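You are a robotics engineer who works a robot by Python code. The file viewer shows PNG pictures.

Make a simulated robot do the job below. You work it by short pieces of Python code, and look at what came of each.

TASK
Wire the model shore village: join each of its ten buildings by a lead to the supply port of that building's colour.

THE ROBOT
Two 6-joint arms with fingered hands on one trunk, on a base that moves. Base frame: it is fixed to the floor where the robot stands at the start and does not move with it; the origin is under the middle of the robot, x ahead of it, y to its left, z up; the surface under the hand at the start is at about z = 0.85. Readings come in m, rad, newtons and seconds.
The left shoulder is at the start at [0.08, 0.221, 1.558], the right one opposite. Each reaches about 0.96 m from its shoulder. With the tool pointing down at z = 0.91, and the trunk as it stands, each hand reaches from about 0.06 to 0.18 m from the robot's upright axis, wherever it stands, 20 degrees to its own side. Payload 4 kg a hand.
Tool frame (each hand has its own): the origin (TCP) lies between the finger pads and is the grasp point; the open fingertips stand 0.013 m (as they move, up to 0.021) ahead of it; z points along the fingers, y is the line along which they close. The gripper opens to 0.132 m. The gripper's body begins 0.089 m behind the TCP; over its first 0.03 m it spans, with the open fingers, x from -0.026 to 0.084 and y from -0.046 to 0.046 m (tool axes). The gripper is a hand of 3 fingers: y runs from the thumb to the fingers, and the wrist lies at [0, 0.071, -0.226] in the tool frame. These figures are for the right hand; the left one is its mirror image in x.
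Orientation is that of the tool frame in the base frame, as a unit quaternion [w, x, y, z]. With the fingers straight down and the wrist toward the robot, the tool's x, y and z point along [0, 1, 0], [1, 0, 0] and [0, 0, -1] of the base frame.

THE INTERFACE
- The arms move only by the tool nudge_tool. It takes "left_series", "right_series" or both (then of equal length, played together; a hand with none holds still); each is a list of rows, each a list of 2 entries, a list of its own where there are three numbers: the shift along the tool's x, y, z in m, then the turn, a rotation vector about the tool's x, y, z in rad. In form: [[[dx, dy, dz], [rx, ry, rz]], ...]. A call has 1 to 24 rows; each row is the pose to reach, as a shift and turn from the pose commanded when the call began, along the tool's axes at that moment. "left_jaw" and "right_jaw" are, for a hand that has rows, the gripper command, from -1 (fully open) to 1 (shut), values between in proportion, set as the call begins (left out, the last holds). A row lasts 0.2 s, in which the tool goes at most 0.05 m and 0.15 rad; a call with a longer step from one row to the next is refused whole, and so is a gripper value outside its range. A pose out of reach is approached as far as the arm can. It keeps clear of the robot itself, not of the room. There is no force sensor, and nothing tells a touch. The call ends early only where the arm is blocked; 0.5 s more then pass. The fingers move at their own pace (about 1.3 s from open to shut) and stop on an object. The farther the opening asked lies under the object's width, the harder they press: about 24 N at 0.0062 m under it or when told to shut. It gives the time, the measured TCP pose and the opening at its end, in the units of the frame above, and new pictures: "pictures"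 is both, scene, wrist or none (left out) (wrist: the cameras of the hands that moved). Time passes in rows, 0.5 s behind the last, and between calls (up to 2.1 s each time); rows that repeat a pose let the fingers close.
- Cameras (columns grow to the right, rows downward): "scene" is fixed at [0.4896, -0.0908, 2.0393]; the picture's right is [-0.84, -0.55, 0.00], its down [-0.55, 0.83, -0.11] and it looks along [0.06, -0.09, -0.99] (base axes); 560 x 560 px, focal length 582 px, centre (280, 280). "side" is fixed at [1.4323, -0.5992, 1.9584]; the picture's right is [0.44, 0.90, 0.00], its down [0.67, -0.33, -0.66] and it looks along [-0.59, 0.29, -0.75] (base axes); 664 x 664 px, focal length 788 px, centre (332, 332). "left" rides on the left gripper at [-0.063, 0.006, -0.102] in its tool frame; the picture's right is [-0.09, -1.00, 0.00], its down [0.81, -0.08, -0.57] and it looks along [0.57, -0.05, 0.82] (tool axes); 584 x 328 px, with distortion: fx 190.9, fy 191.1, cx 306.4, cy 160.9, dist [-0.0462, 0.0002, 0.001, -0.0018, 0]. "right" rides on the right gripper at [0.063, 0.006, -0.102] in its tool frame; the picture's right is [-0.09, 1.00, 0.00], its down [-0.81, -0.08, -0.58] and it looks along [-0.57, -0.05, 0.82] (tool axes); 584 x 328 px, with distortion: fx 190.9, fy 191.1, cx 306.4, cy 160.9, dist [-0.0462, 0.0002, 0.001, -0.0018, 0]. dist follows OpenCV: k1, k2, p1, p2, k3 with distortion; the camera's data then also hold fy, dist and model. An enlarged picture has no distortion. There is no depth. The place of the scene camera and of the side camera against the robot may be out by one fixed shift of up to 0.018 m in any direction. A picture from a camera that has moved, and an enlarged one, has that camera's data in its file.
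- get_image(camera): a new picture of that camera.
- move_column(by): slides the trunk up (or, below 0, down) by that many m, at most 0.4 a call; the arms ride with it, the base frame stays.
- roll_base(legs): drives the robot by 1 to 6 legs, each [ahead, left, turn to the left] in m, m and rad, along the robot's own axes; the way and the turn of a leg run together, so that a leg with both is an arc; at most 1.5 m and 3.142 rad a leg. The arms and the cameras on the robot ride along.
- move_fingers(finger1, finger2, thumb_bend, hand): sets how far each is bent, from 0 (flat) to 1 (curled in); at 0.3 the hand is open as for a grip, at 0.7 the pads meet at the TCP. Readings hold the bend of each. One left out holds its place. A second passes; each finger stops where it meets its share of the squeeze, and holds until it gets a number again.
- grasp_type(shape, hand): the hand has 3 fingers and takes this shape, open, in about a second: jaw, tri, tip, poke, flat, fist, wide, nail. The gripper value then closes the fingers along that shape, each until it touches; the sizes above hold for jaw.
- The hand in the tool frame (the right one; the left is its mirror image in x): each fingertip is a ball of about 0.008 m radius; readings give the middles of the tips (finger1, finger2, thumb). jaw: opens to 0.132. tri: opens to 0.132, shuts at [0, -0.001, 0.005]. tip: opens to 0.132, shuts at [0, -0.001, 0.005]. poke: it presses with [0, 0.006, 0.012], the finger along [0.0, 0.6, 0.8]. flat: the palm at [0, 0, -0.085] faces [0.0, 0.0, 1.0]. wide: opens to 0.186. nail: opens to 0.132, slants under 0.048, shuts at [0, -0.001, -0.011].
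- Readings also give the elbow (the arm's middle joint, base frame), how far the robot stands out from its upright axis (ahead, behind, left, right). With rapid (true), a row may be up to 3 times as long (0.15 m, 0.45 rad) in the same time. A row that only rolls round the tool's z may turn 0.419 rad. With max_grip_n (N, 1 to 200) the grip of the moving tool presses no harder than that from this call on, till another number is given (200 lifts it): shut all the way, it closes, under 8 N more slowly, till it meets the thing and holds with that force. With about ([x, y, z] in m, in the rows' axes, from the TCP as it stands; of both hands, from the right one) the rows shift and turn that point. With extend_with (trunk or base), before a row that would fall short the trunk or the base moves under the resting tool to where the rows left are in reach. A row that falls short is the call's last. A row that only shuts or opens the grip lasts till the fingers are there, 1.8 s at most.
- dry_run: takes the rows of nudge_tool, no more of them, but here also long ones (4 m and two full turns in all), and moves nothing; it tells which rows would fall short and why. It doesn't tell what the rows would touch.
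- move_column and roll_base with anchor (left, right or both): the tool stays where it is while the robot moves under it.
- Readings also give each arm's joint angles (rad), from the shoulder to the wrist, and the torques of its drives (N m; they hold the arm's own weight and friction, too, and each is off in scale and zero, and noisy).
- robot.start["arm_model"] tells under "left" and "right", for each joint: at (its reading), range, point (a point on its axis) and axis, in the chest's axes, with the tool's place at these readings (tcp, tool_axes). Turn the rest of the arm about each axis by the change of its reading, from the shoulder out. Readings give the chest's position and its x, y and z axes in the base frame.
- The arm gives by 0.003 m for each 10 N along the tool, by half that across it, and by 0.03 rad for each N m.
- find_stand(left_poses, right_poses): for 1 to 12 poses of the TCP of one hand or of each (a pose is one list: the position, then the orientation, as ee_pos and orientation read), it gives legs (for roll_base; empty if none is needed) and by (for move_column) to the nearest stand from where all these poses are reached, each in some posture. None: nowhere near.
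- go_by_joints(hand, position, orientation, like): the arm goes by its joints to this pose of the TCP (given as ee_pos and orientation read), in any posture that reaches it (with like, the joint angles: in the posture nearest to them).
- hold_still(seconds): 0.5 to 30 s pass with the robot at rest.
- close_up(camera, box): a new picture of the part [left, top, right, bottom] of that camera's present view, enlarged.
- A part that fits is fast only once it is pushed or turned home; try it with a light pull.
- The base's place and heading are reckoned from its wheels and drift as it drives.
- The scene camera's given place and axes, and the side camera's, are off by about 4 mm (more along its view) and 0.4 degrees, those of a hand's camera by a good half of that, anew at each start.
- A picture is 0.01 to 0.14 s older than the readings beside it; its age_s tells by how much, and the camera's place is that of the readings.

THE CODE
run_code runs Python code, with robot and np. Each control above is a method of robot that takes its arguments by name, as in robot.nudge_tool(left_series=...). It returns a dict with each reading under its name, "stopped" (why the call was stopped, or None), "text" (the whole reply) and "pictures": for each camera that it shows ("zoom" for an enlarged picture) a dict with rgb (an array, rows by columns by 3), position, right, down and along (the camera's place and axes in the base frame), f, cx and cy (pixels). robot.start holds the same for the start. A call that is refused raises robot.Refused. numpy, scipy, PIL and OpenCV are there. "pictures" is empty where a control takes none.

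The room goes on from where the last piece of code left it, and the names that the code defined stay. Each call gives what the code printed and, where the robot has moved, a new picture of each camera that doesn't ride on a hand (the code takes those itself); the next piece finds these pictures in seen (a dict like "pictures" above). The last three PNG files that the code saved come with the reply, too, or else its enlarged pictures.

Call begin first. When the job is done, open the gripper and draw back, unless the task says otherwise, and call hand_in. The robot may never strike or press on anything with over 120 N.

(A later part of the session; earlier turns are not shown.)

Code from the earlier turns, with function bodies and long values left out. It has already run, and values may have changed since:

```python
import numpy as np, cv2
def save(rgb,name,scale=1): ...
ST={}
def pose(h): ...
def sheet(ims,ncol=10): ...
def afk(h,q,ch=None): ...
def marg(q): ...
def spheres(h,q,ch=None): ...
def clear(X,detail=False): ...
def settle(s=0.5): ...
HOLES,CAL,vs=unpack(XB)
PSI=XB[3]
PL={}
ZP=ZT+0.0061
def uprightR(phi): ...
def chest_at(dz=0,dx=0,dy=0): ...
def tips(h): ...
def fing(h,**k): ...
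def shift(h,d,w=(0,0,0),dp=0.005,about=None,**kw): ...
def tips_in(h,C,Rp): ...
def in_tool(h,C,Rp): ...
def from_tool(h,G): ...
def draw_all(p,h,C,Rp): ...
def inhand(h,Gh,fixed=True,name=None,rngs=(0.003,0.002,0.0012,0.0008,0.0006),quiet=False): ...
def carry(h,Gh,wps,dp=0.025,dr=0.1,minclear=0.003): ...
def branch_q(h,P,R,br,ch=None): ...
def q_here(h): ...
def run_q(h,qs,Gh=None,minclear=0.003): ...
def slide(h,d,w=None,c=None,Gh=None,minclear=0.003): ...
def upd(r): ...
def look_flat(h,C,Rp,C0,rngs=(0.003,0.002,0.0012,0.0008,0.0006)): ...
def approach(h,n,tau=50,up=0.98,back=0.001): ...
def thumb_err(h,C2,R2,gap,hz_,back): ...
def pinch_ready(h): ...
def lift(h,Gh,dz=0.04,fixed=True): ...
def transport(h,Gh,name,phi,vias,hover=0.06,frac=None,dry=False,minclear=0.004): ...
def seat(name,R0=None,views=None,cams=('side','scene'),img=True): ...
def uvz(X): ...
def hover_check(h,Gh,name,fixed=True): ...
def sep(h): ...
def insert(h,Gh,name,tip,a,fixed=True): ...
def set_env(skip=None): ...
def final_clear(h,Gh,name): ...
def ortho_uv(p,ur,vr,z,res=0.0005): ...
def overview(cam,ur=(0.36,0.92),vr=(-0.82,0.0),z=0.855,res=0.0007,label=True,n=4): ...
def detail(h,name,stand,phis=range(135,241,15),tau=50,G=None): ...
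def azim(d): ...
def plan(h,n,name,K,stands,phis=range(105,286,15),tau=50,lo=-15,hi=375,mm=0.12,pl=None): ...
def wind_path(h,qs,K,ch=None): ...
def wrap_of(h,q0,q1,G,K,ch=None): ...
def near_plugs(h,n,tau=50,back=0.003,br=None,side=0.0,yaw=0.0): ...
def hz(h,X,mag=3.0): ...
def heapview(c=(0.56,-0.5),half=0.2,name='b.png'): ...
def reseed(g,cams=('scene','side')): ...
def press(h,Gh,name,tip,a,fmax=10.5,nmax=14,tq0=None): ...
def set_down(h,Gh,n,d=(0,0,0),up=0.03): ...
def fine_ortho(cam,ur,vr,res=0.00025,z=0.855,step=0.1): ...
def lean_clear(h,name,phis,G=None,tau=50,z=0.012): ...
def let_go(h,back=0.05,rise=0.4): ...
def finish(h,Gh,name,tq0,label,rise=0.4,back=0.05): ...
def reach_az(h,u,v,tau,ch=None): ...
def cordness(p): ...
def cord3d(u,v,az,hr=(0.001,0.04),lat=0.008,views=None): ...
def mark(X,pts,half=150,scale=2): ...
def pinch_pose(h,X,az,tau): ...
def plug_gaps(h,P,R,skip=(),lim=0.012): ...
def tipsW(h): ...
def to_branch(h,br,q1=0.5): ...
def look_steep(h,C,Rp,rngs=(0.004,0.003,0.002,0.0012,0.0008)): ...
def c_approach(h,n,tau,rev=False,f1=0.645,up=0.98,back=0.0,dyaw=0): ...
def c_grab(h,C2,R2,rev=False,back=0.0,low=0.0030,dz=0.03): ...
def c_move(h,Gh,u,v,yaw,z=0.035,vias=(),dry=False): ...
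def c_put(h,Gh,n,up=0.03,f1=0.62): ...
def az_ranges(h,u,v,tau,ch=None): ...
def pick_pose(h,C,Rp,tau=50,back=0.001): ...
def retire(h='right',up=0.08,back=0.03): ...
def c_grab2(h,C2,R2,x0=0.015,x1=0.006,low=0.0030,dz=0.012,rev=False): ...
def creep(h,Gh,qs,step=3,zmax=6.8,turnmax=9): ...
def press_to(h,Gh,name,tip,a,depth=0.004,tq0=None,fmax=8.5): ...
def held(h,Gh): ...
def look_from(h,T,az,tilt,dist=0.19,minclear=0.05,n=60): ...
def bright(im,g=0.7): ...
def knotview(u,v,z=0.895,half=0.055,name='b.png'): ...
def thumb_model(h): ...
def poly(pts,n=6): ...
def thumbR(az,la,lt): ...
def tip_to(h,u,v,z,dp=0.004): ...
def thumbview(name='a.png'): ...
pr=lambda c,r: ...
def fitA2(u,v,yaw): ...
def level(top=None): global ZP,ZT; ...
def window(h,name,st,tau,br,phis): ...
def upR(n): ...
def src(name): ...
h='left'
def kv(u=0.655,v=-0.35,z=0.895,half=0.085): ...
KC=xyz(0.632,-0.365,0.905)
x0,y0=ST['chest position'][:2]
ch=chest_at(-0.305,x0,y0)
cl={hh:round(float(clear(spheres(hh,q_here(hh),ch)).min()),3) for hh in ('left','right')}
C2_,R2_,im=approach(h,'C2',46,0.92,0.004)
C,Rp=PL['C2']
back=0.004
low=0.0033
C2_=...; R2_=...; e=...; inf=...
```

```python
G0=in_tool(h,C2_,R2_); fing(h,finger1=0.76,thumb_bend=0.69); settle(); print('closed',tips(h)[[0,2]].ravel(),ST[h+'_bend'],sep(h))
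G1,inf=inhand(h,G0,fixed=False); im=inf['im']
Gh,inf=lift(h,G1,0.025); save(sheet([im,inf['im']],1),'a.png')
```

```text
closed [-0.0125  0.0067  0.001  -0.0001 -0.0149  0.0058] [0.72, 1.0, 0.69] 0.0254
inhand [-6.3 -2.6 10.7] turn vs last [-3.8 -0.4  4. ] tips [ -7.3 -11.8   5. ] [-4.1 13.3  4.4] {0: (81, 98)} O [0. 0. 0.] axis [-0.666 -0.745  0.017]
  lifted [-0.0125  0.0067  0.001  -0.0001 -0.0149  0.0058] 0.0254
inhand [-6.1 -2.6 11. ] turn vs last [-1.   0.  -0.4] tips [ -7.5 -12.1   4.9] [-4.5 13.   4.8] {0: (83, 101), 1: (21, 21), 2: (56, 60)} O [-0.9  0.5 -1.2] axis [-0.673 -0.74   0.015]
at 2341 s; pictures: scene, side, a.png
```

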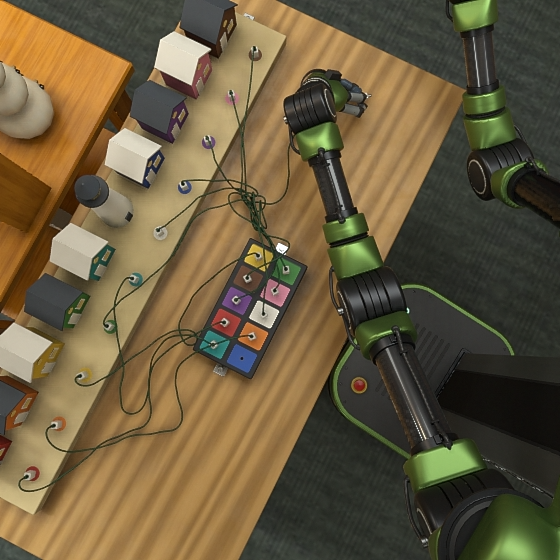

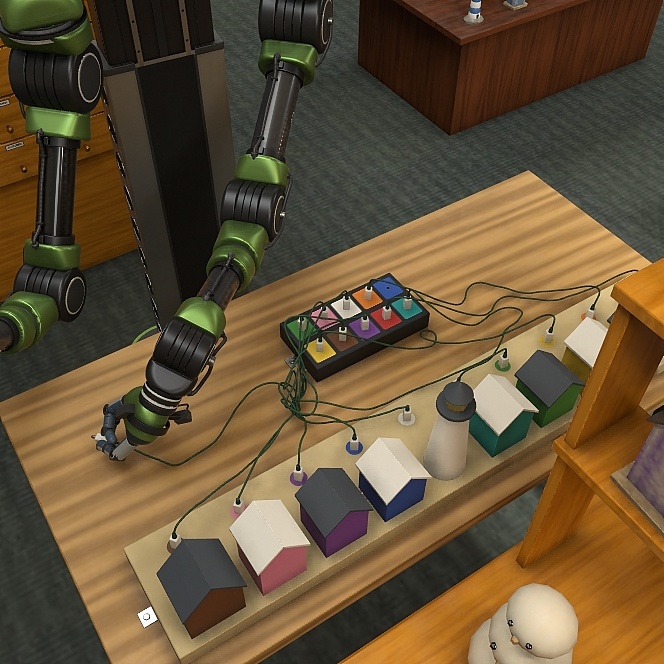

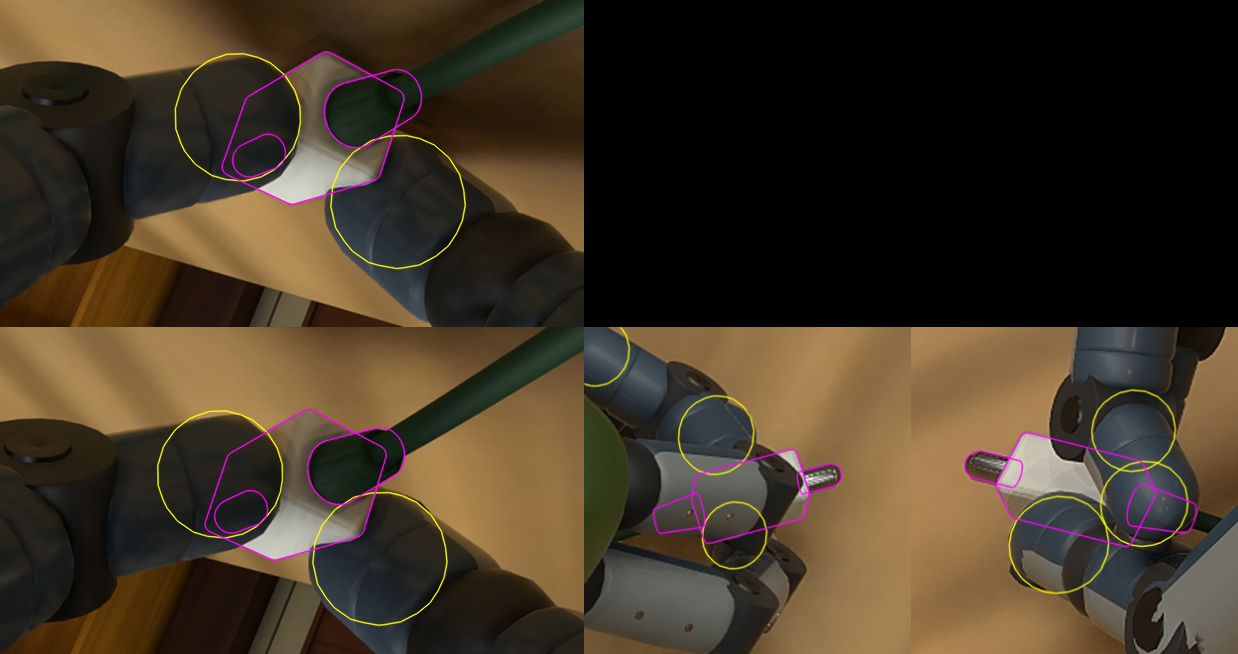

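```python
shift(h,[0,0.02,0],dp=0.008); settle()
upd(robot.move_column(by=0.07)); settle(); print(ST['chest position'],tips(h)[[0,2]].ravel(),sep(h))
Gh,inf=inhand(h,Gh); save(inf['im'],'a.png')
phi=150; name='p_blue'
qs=transport(h,Gh,name,phi,[(0.56,-0.57,0.99),(0.55,-0.47,1.07),(0.555,-0.35,1.13),(0.565,-0.23,1.11),(0.555,-0.12,1.03),(0.542,-0.085,0.98)],frac=[0.1,0.35,0.65,0.9,1.0,1.0],hover=0.055,dry=True)
W=np.round(wind_path(h,qs,KC,None))
for k in list(range(0,len(qs),4))+[len(qs)-1]:
    P,R=afk(h,qs[k])[:2]; X=P+R@Gh[0]; print(k,np.round(uvz(X),3),np.round(qs[k],2),W[k],round(np.linalg.norm(X-KC),3))
```

```text
[0.0834, -0.2431, 1.3234] [-0.0125  0.0067  0.001  -0.0001 -0.0149  0.0058] 0.0254
inhand [-6.8 -2.7  9.9] turn vs last [2.2 0.4 0.6] tips [ -6.5 -11.5   5. ] [-3.2 13.6  4. ] {0: (90, 106), 1: (18, 18), 2: (62, 63)} O [-1.2 -0.6 -0.9] axis [-0.667 -0.745  0.008]
transport True {'n': 54, 'margin': 0.111, 'clear': (0.0362, 'p_orange', 0), 'plug': 0.0325, 'armarm': 0.185, 'minq5': 1.14} [ 0.56 -0.18  2.26  1.35 -1.83  1.34]
0 [ 0.563 -0.632  0.956] [-0.64  0.77  1.07  0.42 -1.14 -2.42] -21.0 0.279
4 [ 0.561 -0.582  0.983] [-0.55  0.56  1.42  0.48 -1.18 -2.17] -9.0 0.24
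8 [ 0.557 -0.545  1.01 ] [-0.47  0.44  1.6   0.56 -1.24 -1.86] 11.0 0.22
12 [ 0.554 -0.512  1.037] [-0.41  0.33  1.75  0.64 -1.3  -1.54] 38.0 0.211
16 [ 0.551 -0.478  1.063] [-0.35  0.24  1.88  0.71 -1.36 -1.23] 70.0 0.21
20 [ 0.551 -0.442  1.084] [-0.3   0.15  2.    0.8  -1.42 -0.88] 101.0 0.21
24 [ 0.553 -0.405  1.102] [-0.24  0.07  2.12  0.89 -1.48 -0.53] 123.0 0.216
28 [ 0.554 -0.368  1.121] [-0.18  0.03  2.24  0.97 -1.55 -0.17] 132.0 0.229
32 [ 0.557 -0.326  1.126] [-0.1  -0.01  2.34  1.06 -1.62  0.19] 128.0 0.237
36 [ 0.561 -0.278  1.118] [ 0.01 -0.03  2.41  1.16 -1.69  0.58] 119.0 0.241
40 [ 0.565 -0.23   1.11 ] [ 0.13  0.    2.45  1.25 -1.76  0.96] 112.0 0.255
44 [ 0.559 -0.167  1.064] [ 0.3  -0.06  2.44  1.31 -1.8   1.18] 107.0 0.265
48 [ 0.552 -0.111  1.018] [ 0.45 -0.1   2.39  1.35 -1.83  1.34] 106.0 0.29
52 [ 0.54  -0.082  0.963] [ 0.54 -0.17  2.3   1.35 -1.83  1.34] 106.0 0.305
53 [ 0.538 -0.078  0.946] [ 0.56 -0.18  2.26  1.35 -1.83  1.34] 106.0 0.306
at 2345 s; pictures: scene, side, a.png
```

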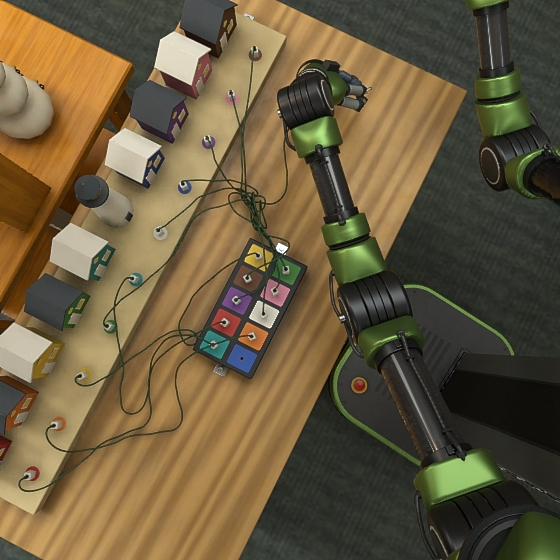

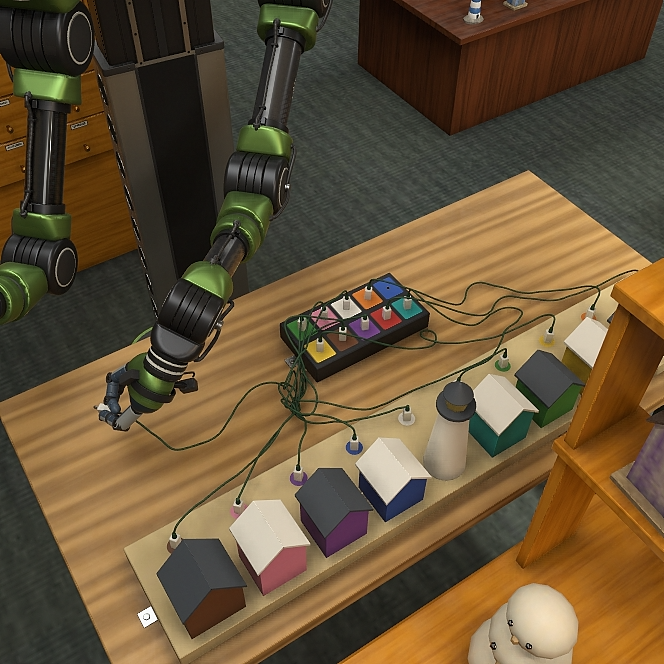

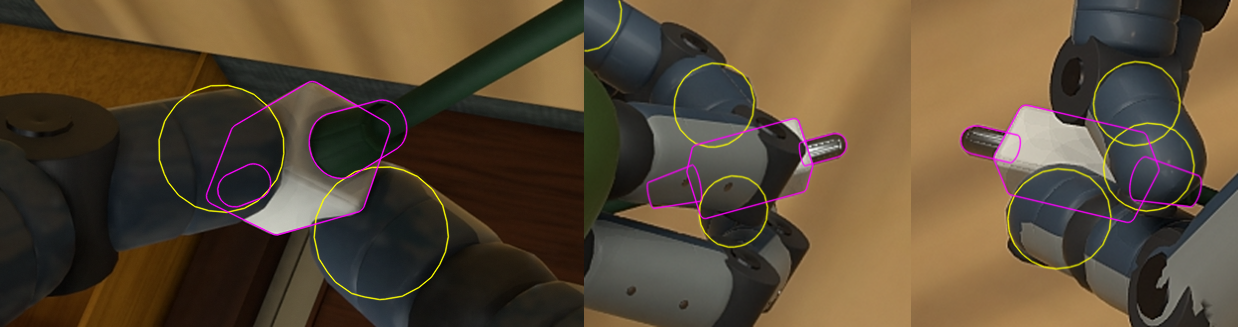

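```python
run_q(h,qs[:15],Gh); settle(); print(tips(h)[[0,2]].ravel(),sep(h))
Gh,inf=inhand(h,Gh)
t=tips_in(h,*from_tool(h,Gh))*1000
if np.abs(t[[0,2],2]).max()<6.3:
    run_q(h,qs[15:31],Gh); settle(); print(tips(h)[[0,2]].ravel(),sep(h))
    Gh,inf=inhand(h,Gh)
save(inf['im'],'a.png')
heapview((0.57,-0.36),0.22,'b.png')
```

```text
[-0.0125  0.0067  0.001  -0.0001 -0.0149  0.0058] 0.0254
inhand [-6.8 -2.7 10.2] turn vs last [ 2.3  0.4 -0.1] tips [ -6.7 -11.4   5.7] [-3.5 13.7  3.6] {0: (65, 84), 1: (116, 141), 2: (109, 129)} O [0.8 0.5 0.7] axis [ 0.288 -0.723  0.628]
[-0.0119  0.0061  0.0012 -0.0001 -0.0149  0.0058] 0.0245
inhand [-7.2 -2.8  9.5] turn vs last [-5.6  0.2  0.6] tips [ -5.8 -10.9   4.4] [-2.5 13.4  4.7] {0: (70, 94), 1: (119, 158), 2: (115, 145)} O [ 0.6 -1.   0.9] axis [ 0.992 -0.123 -0.023]
at 2353 s; pictures: scene, side, a.png, b.png
```

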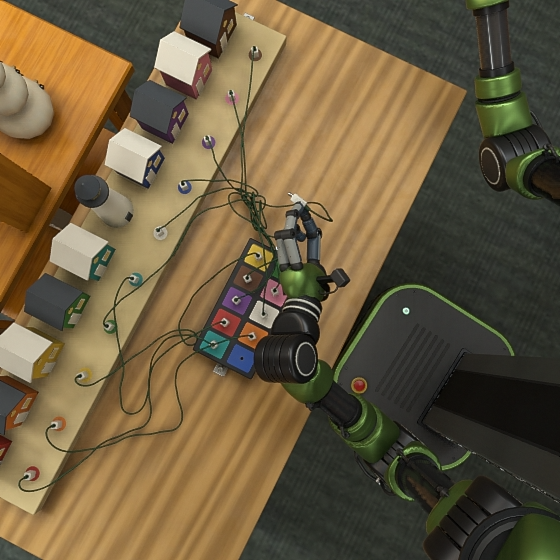

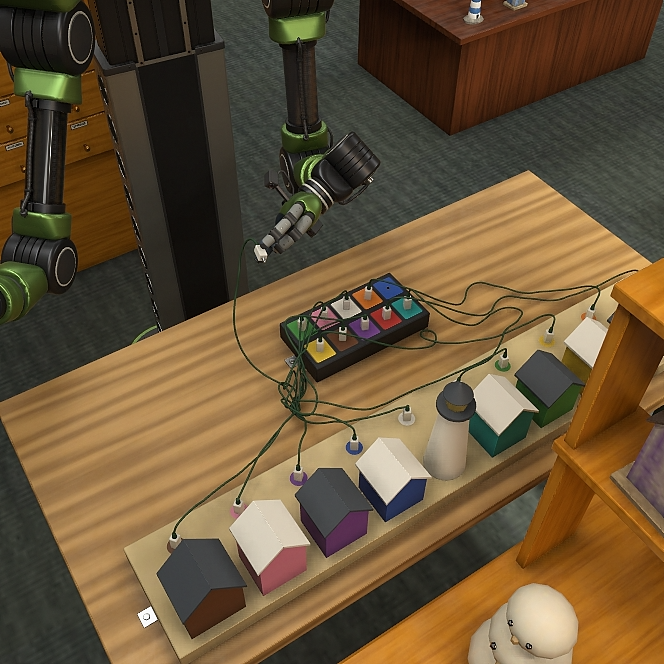

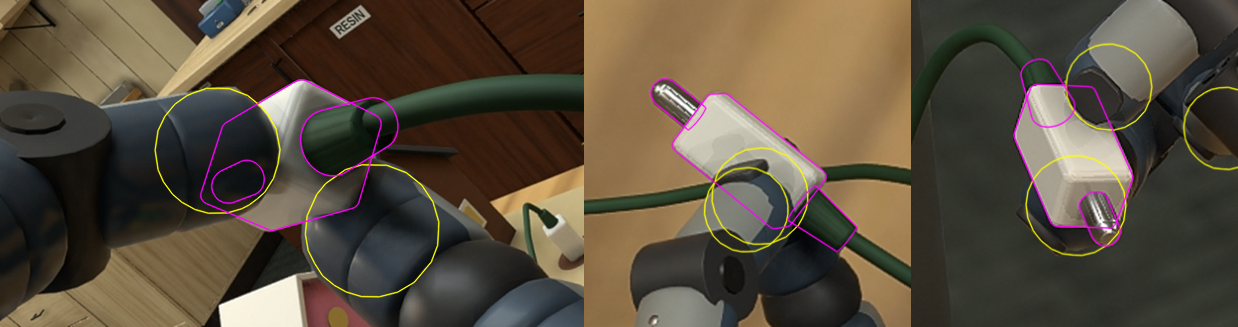

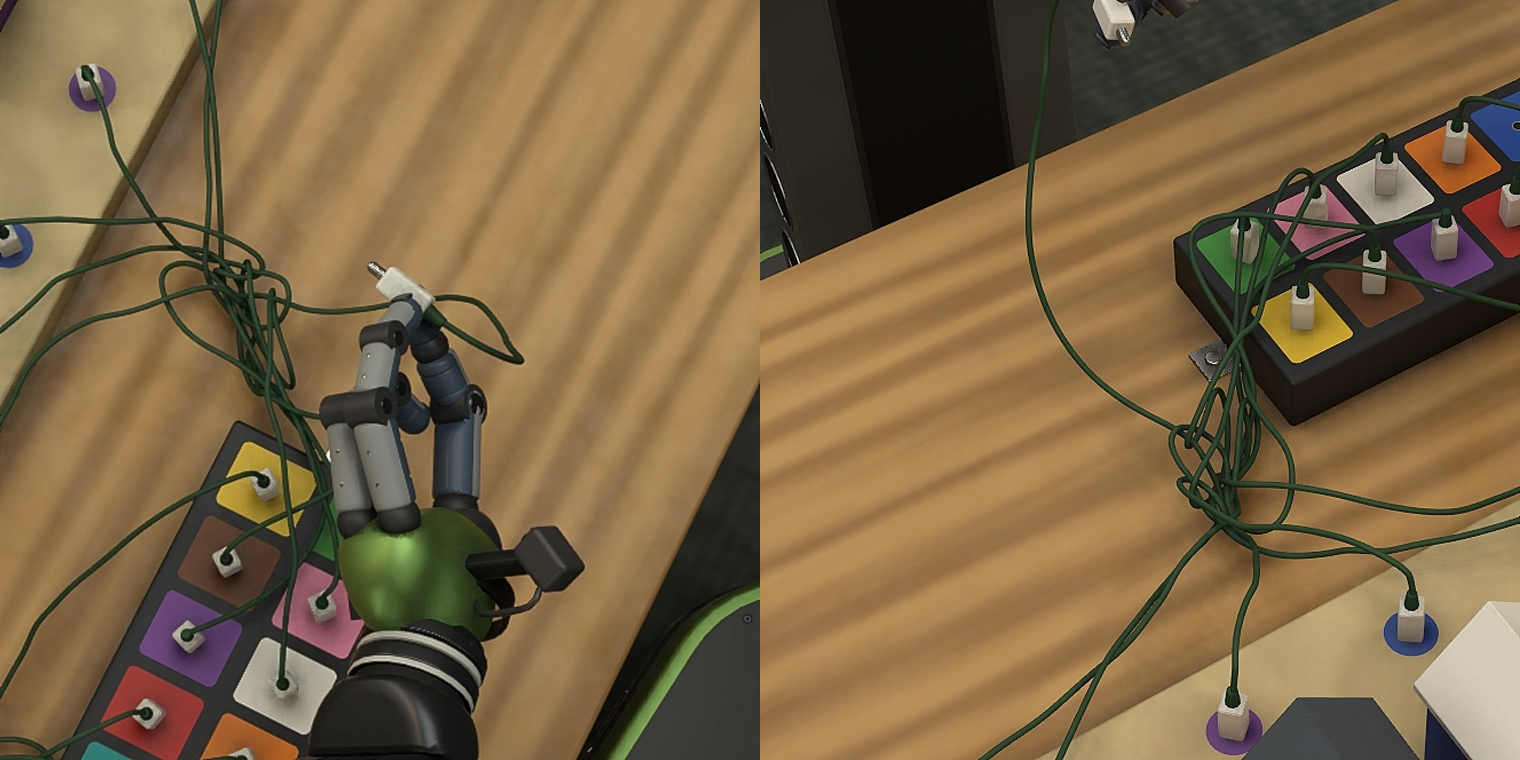

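```python
Gh=creep(h,Gh,qs[31:47],step=4)
heapview((0.58,-0.25),0.21,'b.png')
```

```text
inhand [-6.7 -2.7 10. ] turn vs last [ 3.1 -0.9 -0.6] tips [ -6.3 -10.8   5.1] [-3.3 13.5  4.1] {0: (82, 92)} O [0. 0. 0.] axis [ 0.941  0.014 -0.339]
    at [ 0.557 -0.302  1.124] 0.0245
inhand [-6.4 -2.8 10.7] turn vs last [ 0.8 -0.1  0.1] tips [ -6.9 -11.    5.6] [-3.9 13.3  4.2] {0: (78, 95)} O [0. 0. 0.] axis [ 0.773  0.086 -0.629]
    at [ 0.565 -0.254  1.113] 0.0245
inhand [-6.6 -2.7 10.5] turn vs last [-0.9 -0.5 -0.4] tips [ -6.6 -10.9   5.4] [-3.8 13.4  4.4] {0: (83, 100)} O [0. 0. 0.] axis [ 0.554  0.142 -0.82 ]
    at [ 0.561 -0.2    1.088] 0.0245
inhand [-6.7 -2.6 10.3] turn vs last [-0.1 -0.  -0.4] tips [ -6.3 -10.9   5.3] [-3.7 13.5  4.3] {0: (76, 103)} O [0. 0. 0.] axis [ 0.277  0.128 -0.952]
    at [ 0.556 -0.136  1.041] 0.0245
at 2361 s; pictures: scene, side, a.png, b.png
```

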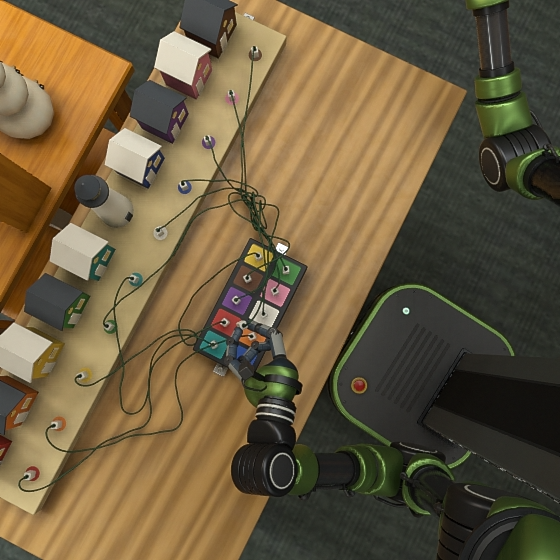

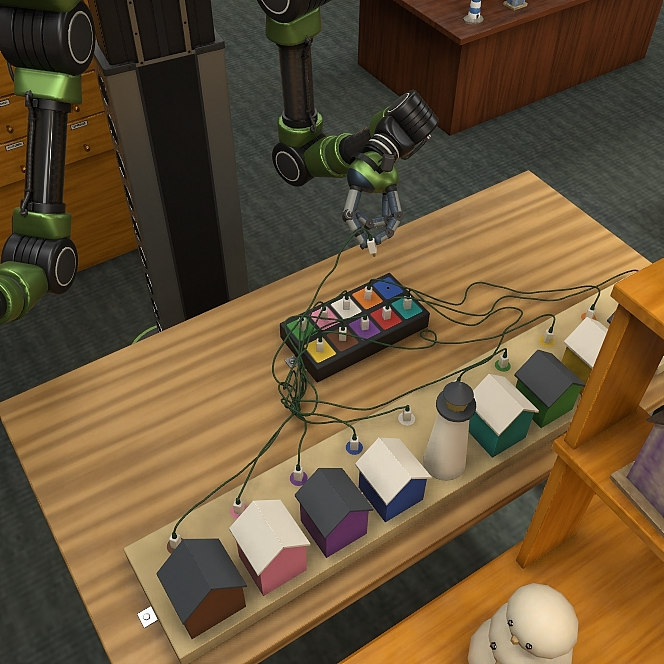

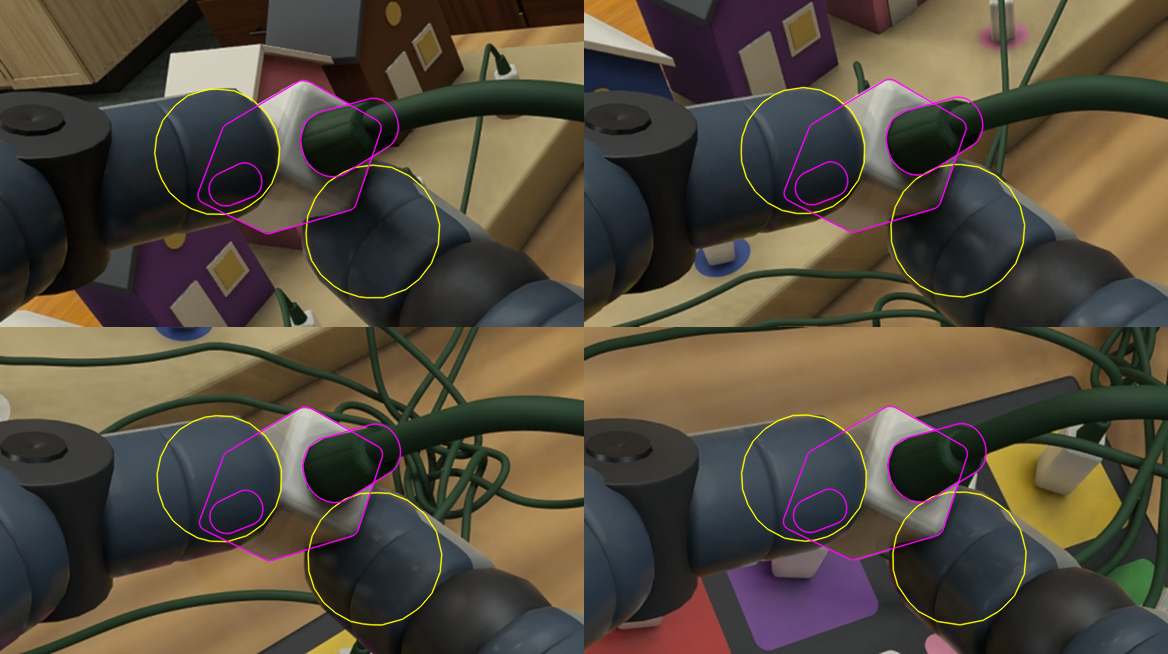

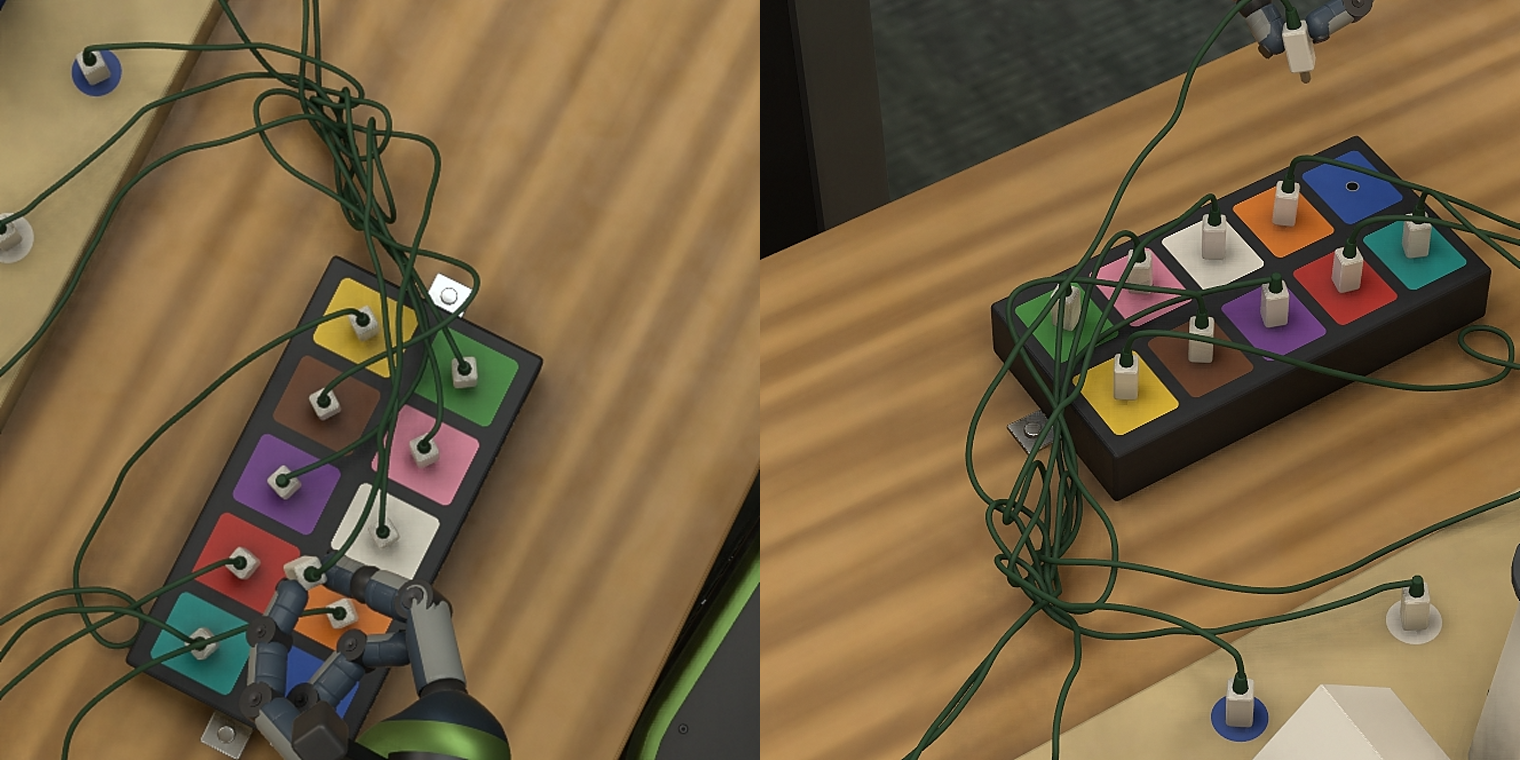

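```python
Gh=creep(h,Gh,qs[47:],step=2)
heapview((0.58,-0.23),0.21,'b.png')
```

```text
inhand [-6.5 -2.8 10.3] turn vs last [ 1.  -1.3  0.9] tips [ -6.4 -10.9   5.5] [-3.4 13.4  4.1] {0: (74, 104)} O [0. 0. 0.] axis [ 0.154  0.095 -0.983]
    at [ 0.552 -0.11   1.017] 0.0245
inhand [-6.2 -3.2 11.8] turn vs last [-2.3  1.   0.6] tips [ -7.7 -11.7   6. ] [-4.5 12.6  5.5] {0: (83, 89)} O [0. 0. 0.] axis [ 0.096  0.065 -0.993]
    at [ 0.545 -0.096  0.992] 0.0245
inhand [-6.3 -3.2 11.6] turn vs last [ 0.3 -0.1  0.1] tips [ -7.5 -11.6   5.9] [-4.3 12.7  5.3] {0: (80, 89)} O [0. 0. 0.] axis [ 0.018  0.023 -1.   ]
    at [ 0.54  -0.083  0.963] 0.0245
inhand [-6.3 -2.9 10.5] turn vs last [ 1.3 -2.3 -0.7] tips [ -6.5 -11.1   5.6] [-3.5 13.2  4.3] {0: (85, 100)} O [0. 0. 0.] axis [-0.056  0.015 -0.998]
    at [ 0.536 -0.082  0.946] 0.0245
at 2367 s; pictures: scene, side, a.png, b.png
```

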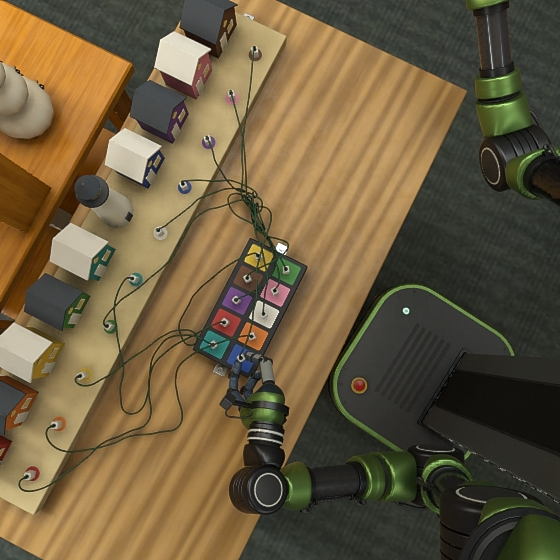

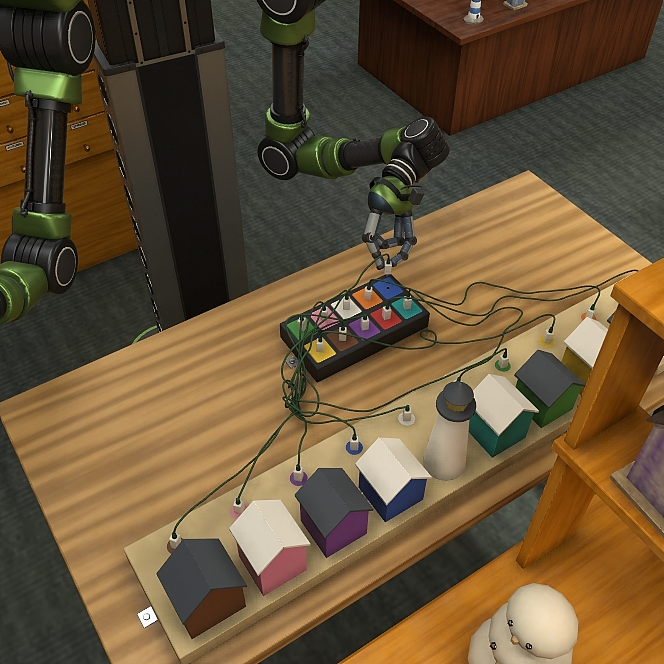

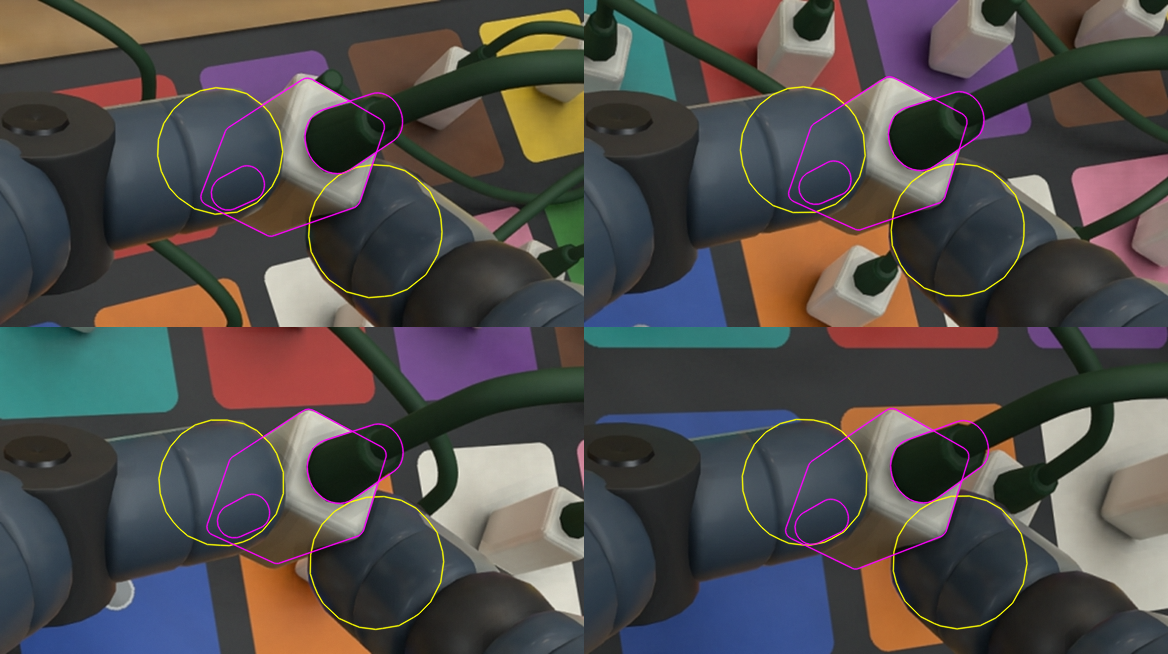

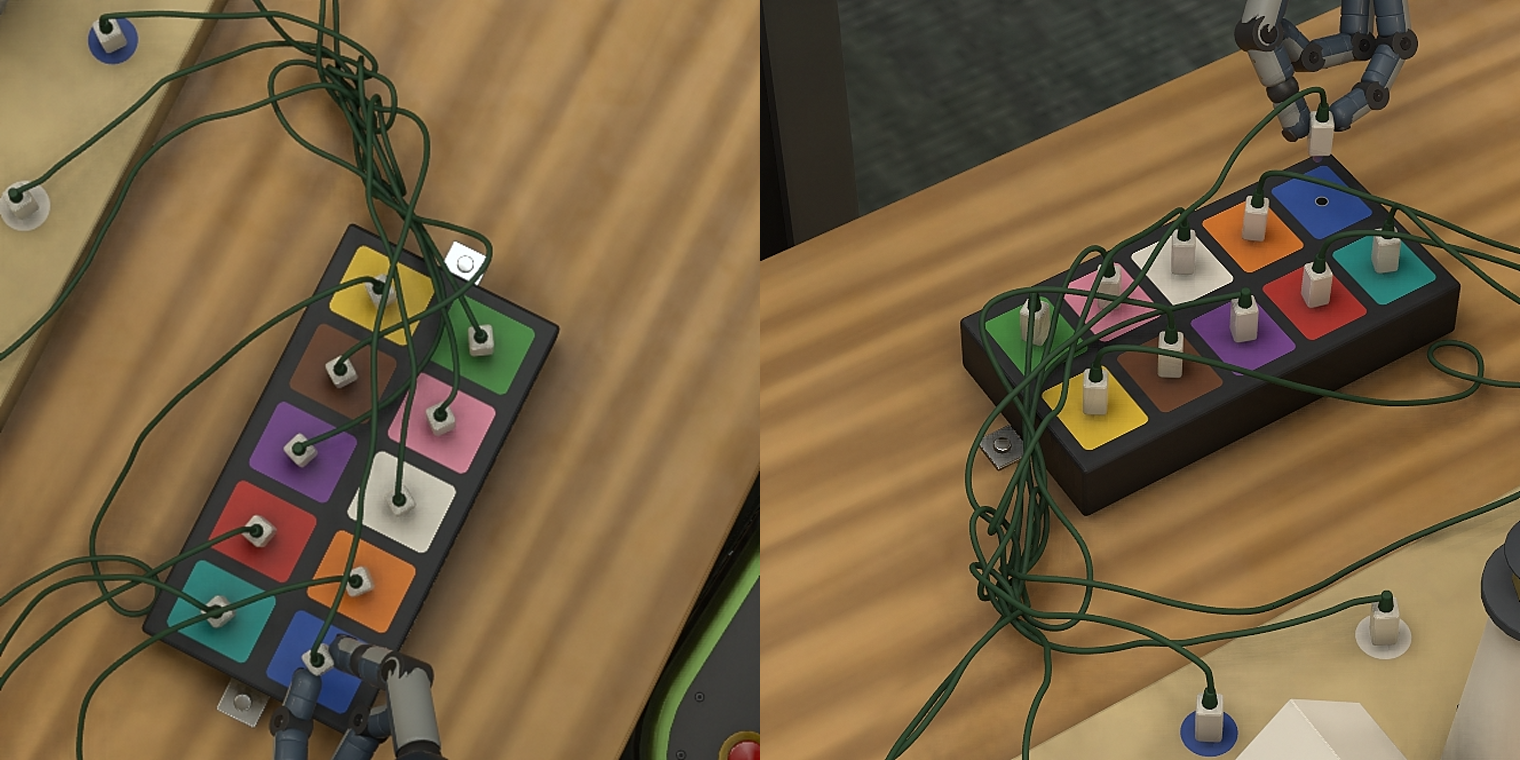

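```python
carry(h,Gh,[(HOLES[name]+[0,0,0.047],uprightR(np.radians(phi)+PSI)),(HOLES[name]+[0,0,0.035],uprightR(np.radians(phi)+PSI))],dp=0.012); settle()
Gh,tip,a_=hover_check(h,Gh,name); print(np.round(tip*1000,1),np.round(a_,3))
print(final_clear(h,Gh,name))
```

```text
inhand [-6.1 -2.9 10.9] turn vs last [-1.9 -0.2  0. ] tips [ -6.9 -11.5   5.5] [-3.9 12.9  5. ] {0: (81, 104), 1: (61, 85), 2: (111, 146)} O [ 0.1  0.3 -0.6] axis [-0.006 -0.002 -1.   ]
pin tip mm [-0.12  1.46 11.29] tilt deg [-0.   0.2] reg [ 0.3  0.4 -0.7  1.3 -2.6 -0.3] {'p_teal': 78, 'p_red': 74, 'p_purple': 60, 'p_blue': 81, 'p_orange': 18, 'p_white': 58, 'p_brown': 32, 'p_yellow': 31, 'p_pink': 54, 'p_green': 45} sd [0.05 0.05 0.1 ]
[-0.1  1.5 11.3] [-0.003 -0.001 -1.   ]
final clearance {'box': (0.0051, 5), 'p_orange': (0.0215, 1)} marg 0.22
0.0215
at 2369 s; pictures: scene, side, a.png
```

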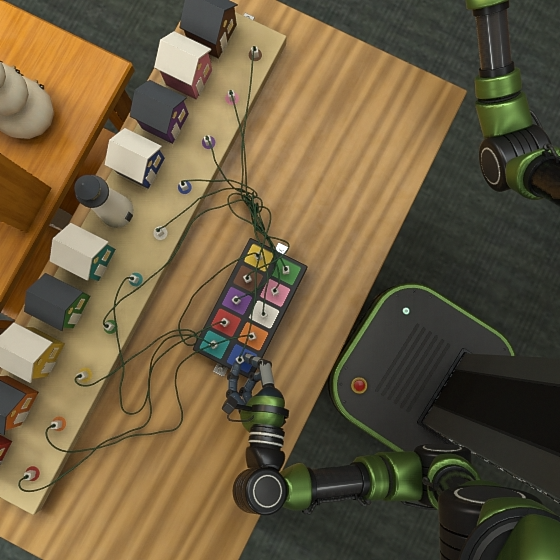

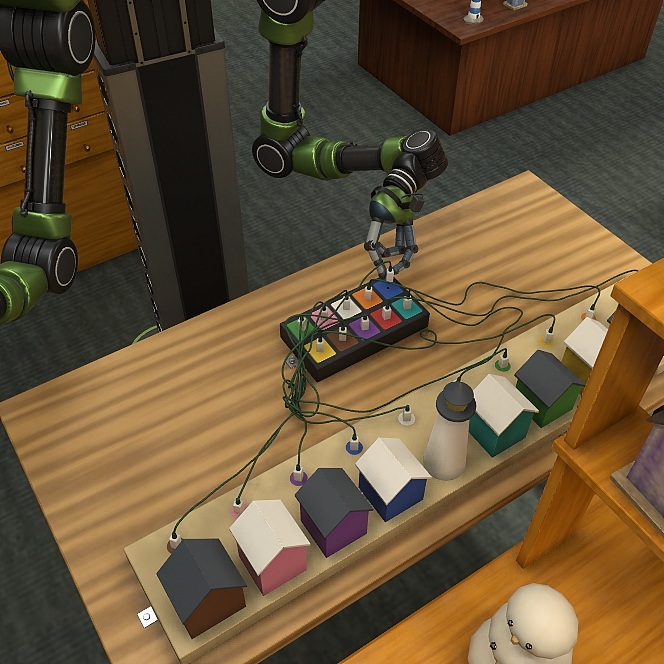

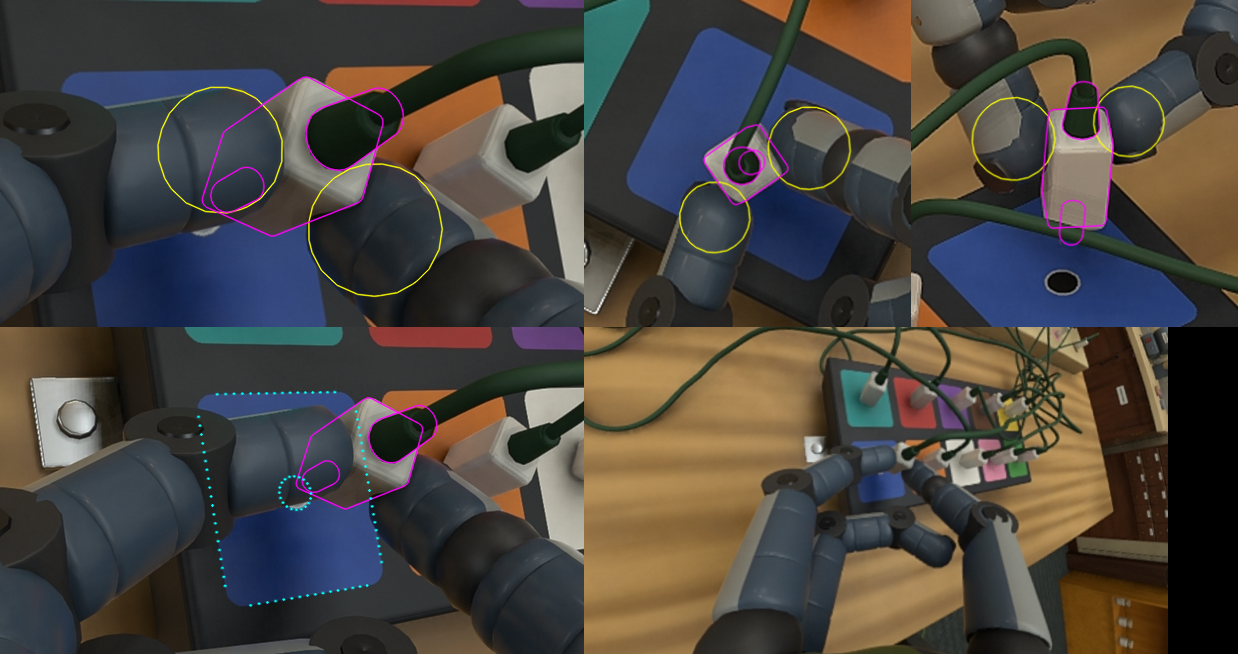

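```python
Gh,tip,a_,tq0,res=insert(h,Gh,name,tip,a_); print(res)
s_=seat(name,from_tool(h,Gh)[1])
```

```text
8mm tip [0.45 0.67 8.56] tilt [ 0.4 -0. ] reg 536 fit 241 f [ -6.5 -11.3   5.2] th [-3.5 13.   4.9]
  2mm tip [-0.19 -0.34  1.84] tilt [ 0.6 -0. ] reg 521 fit 91 f [ -6.5 -11.1   5.6] th [-3.5 13.2  4.4]
   0 F [-0.6  1.4  1.7] tip [-0.32  0.95 -0.39] tilt [-0.3  2. ] reg 507 fit 87 f [ -6.1 -11.3   5.7] th [-3.8 13.1  4.4] 0.0245
   1 F [-1.2  1.9  3.7] tip [ 0.32 -0.52 -2.7 ] tilt [-0.   0.7] reg 512 fit 79 f [ -7.  -11.9   6.2] th [-4.1 12.4  5. ] 0.0245
   2 F [-0.4  2.5  5.5] tip [ 0.54 -0.52 -3.78] tilt [1.9 0.2] reg 490 fit 83 f [ -7.1 -12.3   6.6] th [-3.9 12.3  5.2] 0.0248
   3 F [-1.   1.9  7.3] tip [ 0.51 -0.55 -4.77] tilt [1.  0.9] reg 506 fit 73 f [ -6.7 -12.7   6.6] th [-3.2 13.2  4.2] 0.0263
   4 F [-0.1  0.9  8.8] tip [ 0.97 -0.73 -5.87] tilt [1.3 1.6] reg 487 fit 88 f [ -6.9 -11.9   6.3] th [-3.2 12.7  4.8] 0.0249
   5 F [-0.9  1.4  7.5] tip [ 1.13 -0.46 -9.82] tilt [0.7 2. ] reg 505 fit 83 f [ -6.8 -12.1   6.2] th [-3.3 12.5  5. ] 0.0249
   6 F [-0.9  2.  10.3] tip [  0.95  -0.79 -10.1 ] tilt [ 1.  -0.6] reg 487 fit 78 f [ -7.8 -12.6   6.7] th [-2.5 14.   4.7] 0.0271
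   7 F [-1.8  2.1 11.9] tip [  1.06  -0.75 -10.12] tilt [ 1.1 -0.6] reg 484 fit 79 f [ -7.2 -12.7   6.6] th [-2.  13.8  4.7] 0.0271
   -> home
home
p_blue centre height 12.39 lowest edge 0.15 tilt 2.0 xy [0.3 0.2] {0: (101, 152), 1: (67, 116)}
at 2380 s; pictures: scene, side, a.png
```

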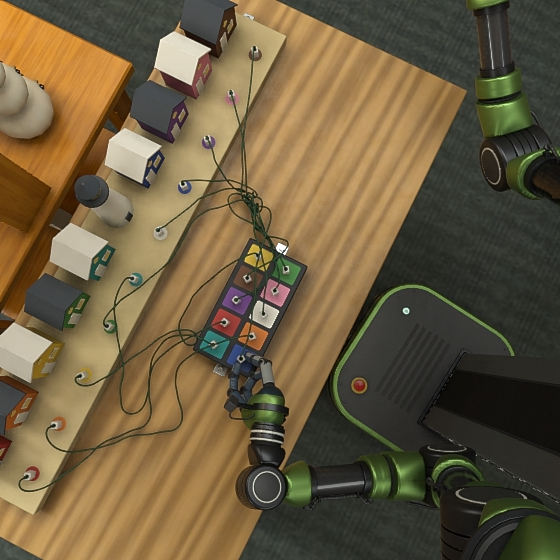

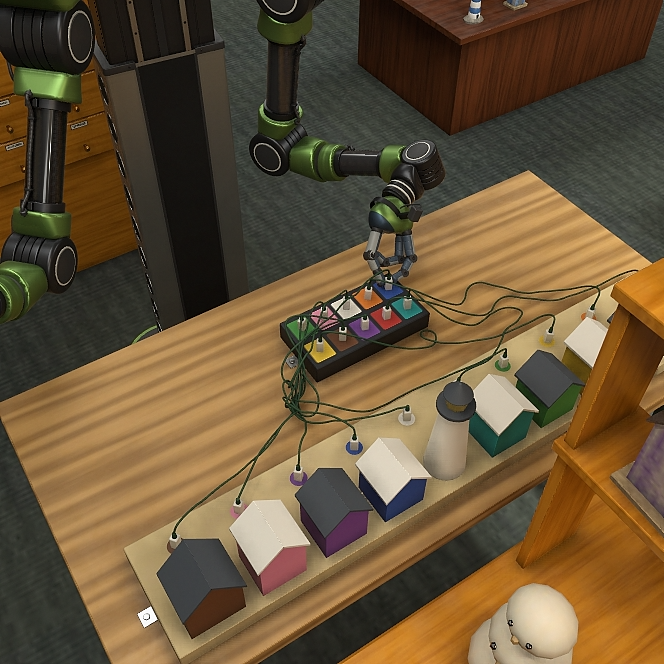

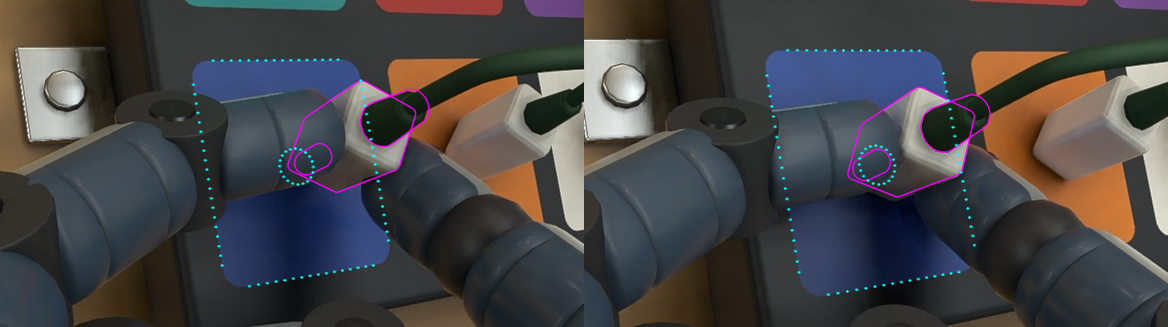

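```python
o=finish(h,Gh,name,tq0,'C2',rise=0.45)
slide(h,[0.03,0.06,0.035]); slide(h,[0.03,0.08,0.03]); settle()
print(np.round(q_here(h),2),np.round(uvz(pose(h)[0]),3))
for n in sorted(HOLES):
    try: seat(n,upR(n),img=False)
    except Exception as e: print(n,'ERR',e)
heapview((0.60,-0.24),0.24,'b.png')
```

```text
unloaded [-0.7 -0.5  0.8]
  pull [-2.6 -0.9 -1. ] tip [  1.05  -0.99 -10.22] tilt [ 0.9 -0.9] reg 476 fit 79 f [ -7.6 -12.3   5.9] th [-3.  12.1  4.4]
  reg [-1.6 -0.5  0.4] {'p_teal': 81, 'p_red': 67, 'p_purple': 62, 'p_blue': 124, 'p_orange': 112, 'p_white': 78, 'p_brown': 25, 'p_yellow': 29, 'p_pink': 45, 'p_green': 35}
p_blue centre height 12.95 lowest edge 0.85 tilt 0.7 xy [-0.1  0.5] {0: (109, 138)}
[ 0.89  0.    2.16  1.4  -1.92  1.14] [0.563 0.082 0.987]
p_blue centre height 12.21 lowest edge 0.1 tilt 0.9 xy [-0.  -0.1] {0: (121, 150), 1: (79, 117)}
p_brown centre height 12.44 lowest edge 0.39 tilt 0.4 xy [-0.2  0.2] {0: (103, 146), 1: (74, 120)}
p_green centre height 12.51 lowest edge 0.25 tilt 2.4 xy [ 0.5 -0.4] {0: (86, 135), 1: (90, 126)}
p_orange centre height 12.65 lowest edge 0.28 tilt 3.1 xy [0.7 0.6] {0: (124, 158), 1: (66, 113)}
p_pink centre height 12.84 lowest edge 0.31 tilt 4.6 xy [ 0.8 -0.8] {0: (71, 123), 1: (97, 112)}
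p_purple centre height 12.29 lowest edge 0.18 tilt 0.9 xy [-0. -0.] {0: (121, 159), 1: (78, 121)}
p_red centre height 12.52 lowest edge 0.25 tilt 2.3 xy [0.1 0.4] {0: (109, 157), 1: (81, 123)}
p_teal centre height 12.4 lowest edge 0.34 tilt 0.5 xy [-0.  -0.1] {0: (119, 140), 1: (52, 96)}
p_white centre height 12.04 lowest edge -0.32 tilt 3.2 xy [ 0.9 -0.3] {0: (75, 110), 1: (60, 90)}
p_yellow centre height 12.44 lowest edge 0.24 tilt 1.6 xy [0.5 0.2] {0: (123, 156), 1: (58, 92)}
s_blue centre height 12.19 lowest edge 0.08 tilt 0.9 xy [-0.2 -0.1] {0: (110, 151), 1: (81, 126)}
s_brown centre height 12.53 lowest edge 0.23 tilt 2.8 xy [-0.5  0.6] {0: (82, 121), 1: (84, 139)}
s_green centre height 12.44 lowest edge 0.34 tilt 1.1 xy [-0.1 -0.5] {0: (111, 156), 1: (97, 137)}
s_orange centre height 12.45 lowest edge 0.38 tilt 0.6 xy [ 0.1 -0.1] {0: (108, 127), 1: (114, 151)}
s_pink centre height 12.22 lowest edge 0.13 tilt 0.7 xy [0. 0.] {0: (102, 136), 1: (95, 122)}
s_purple centre height 12.46 lowest edge 0.26 tilt 1.6 xy [-0.4  0.2] {0: (110, 146), 1: (90, 134)}
s_red centre height 12.27 lowest edge 0.11 tilt 1.2 xy [-0.  -0.1] {1: (123, 154)}
s_teal centre height 12.79 lowest edge 0.56 tilt 2.1 xy [-0.2  0.4] {0: (33, 47), 1: (103, 137)}
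s_white centre height 12.6 lowest edge 0.41 tilt 1.4 xy [ 0.1 -0.7] {0: (83, 103), 1: (71, 93)}
s_yellow centre height 12.87 lowest edge 0.63 tilt 2.1 xy [0.1 0.5] {0: (126, 162), 1: (114, 145)}
at 2392 s; pictures: scene, side, b.png
```

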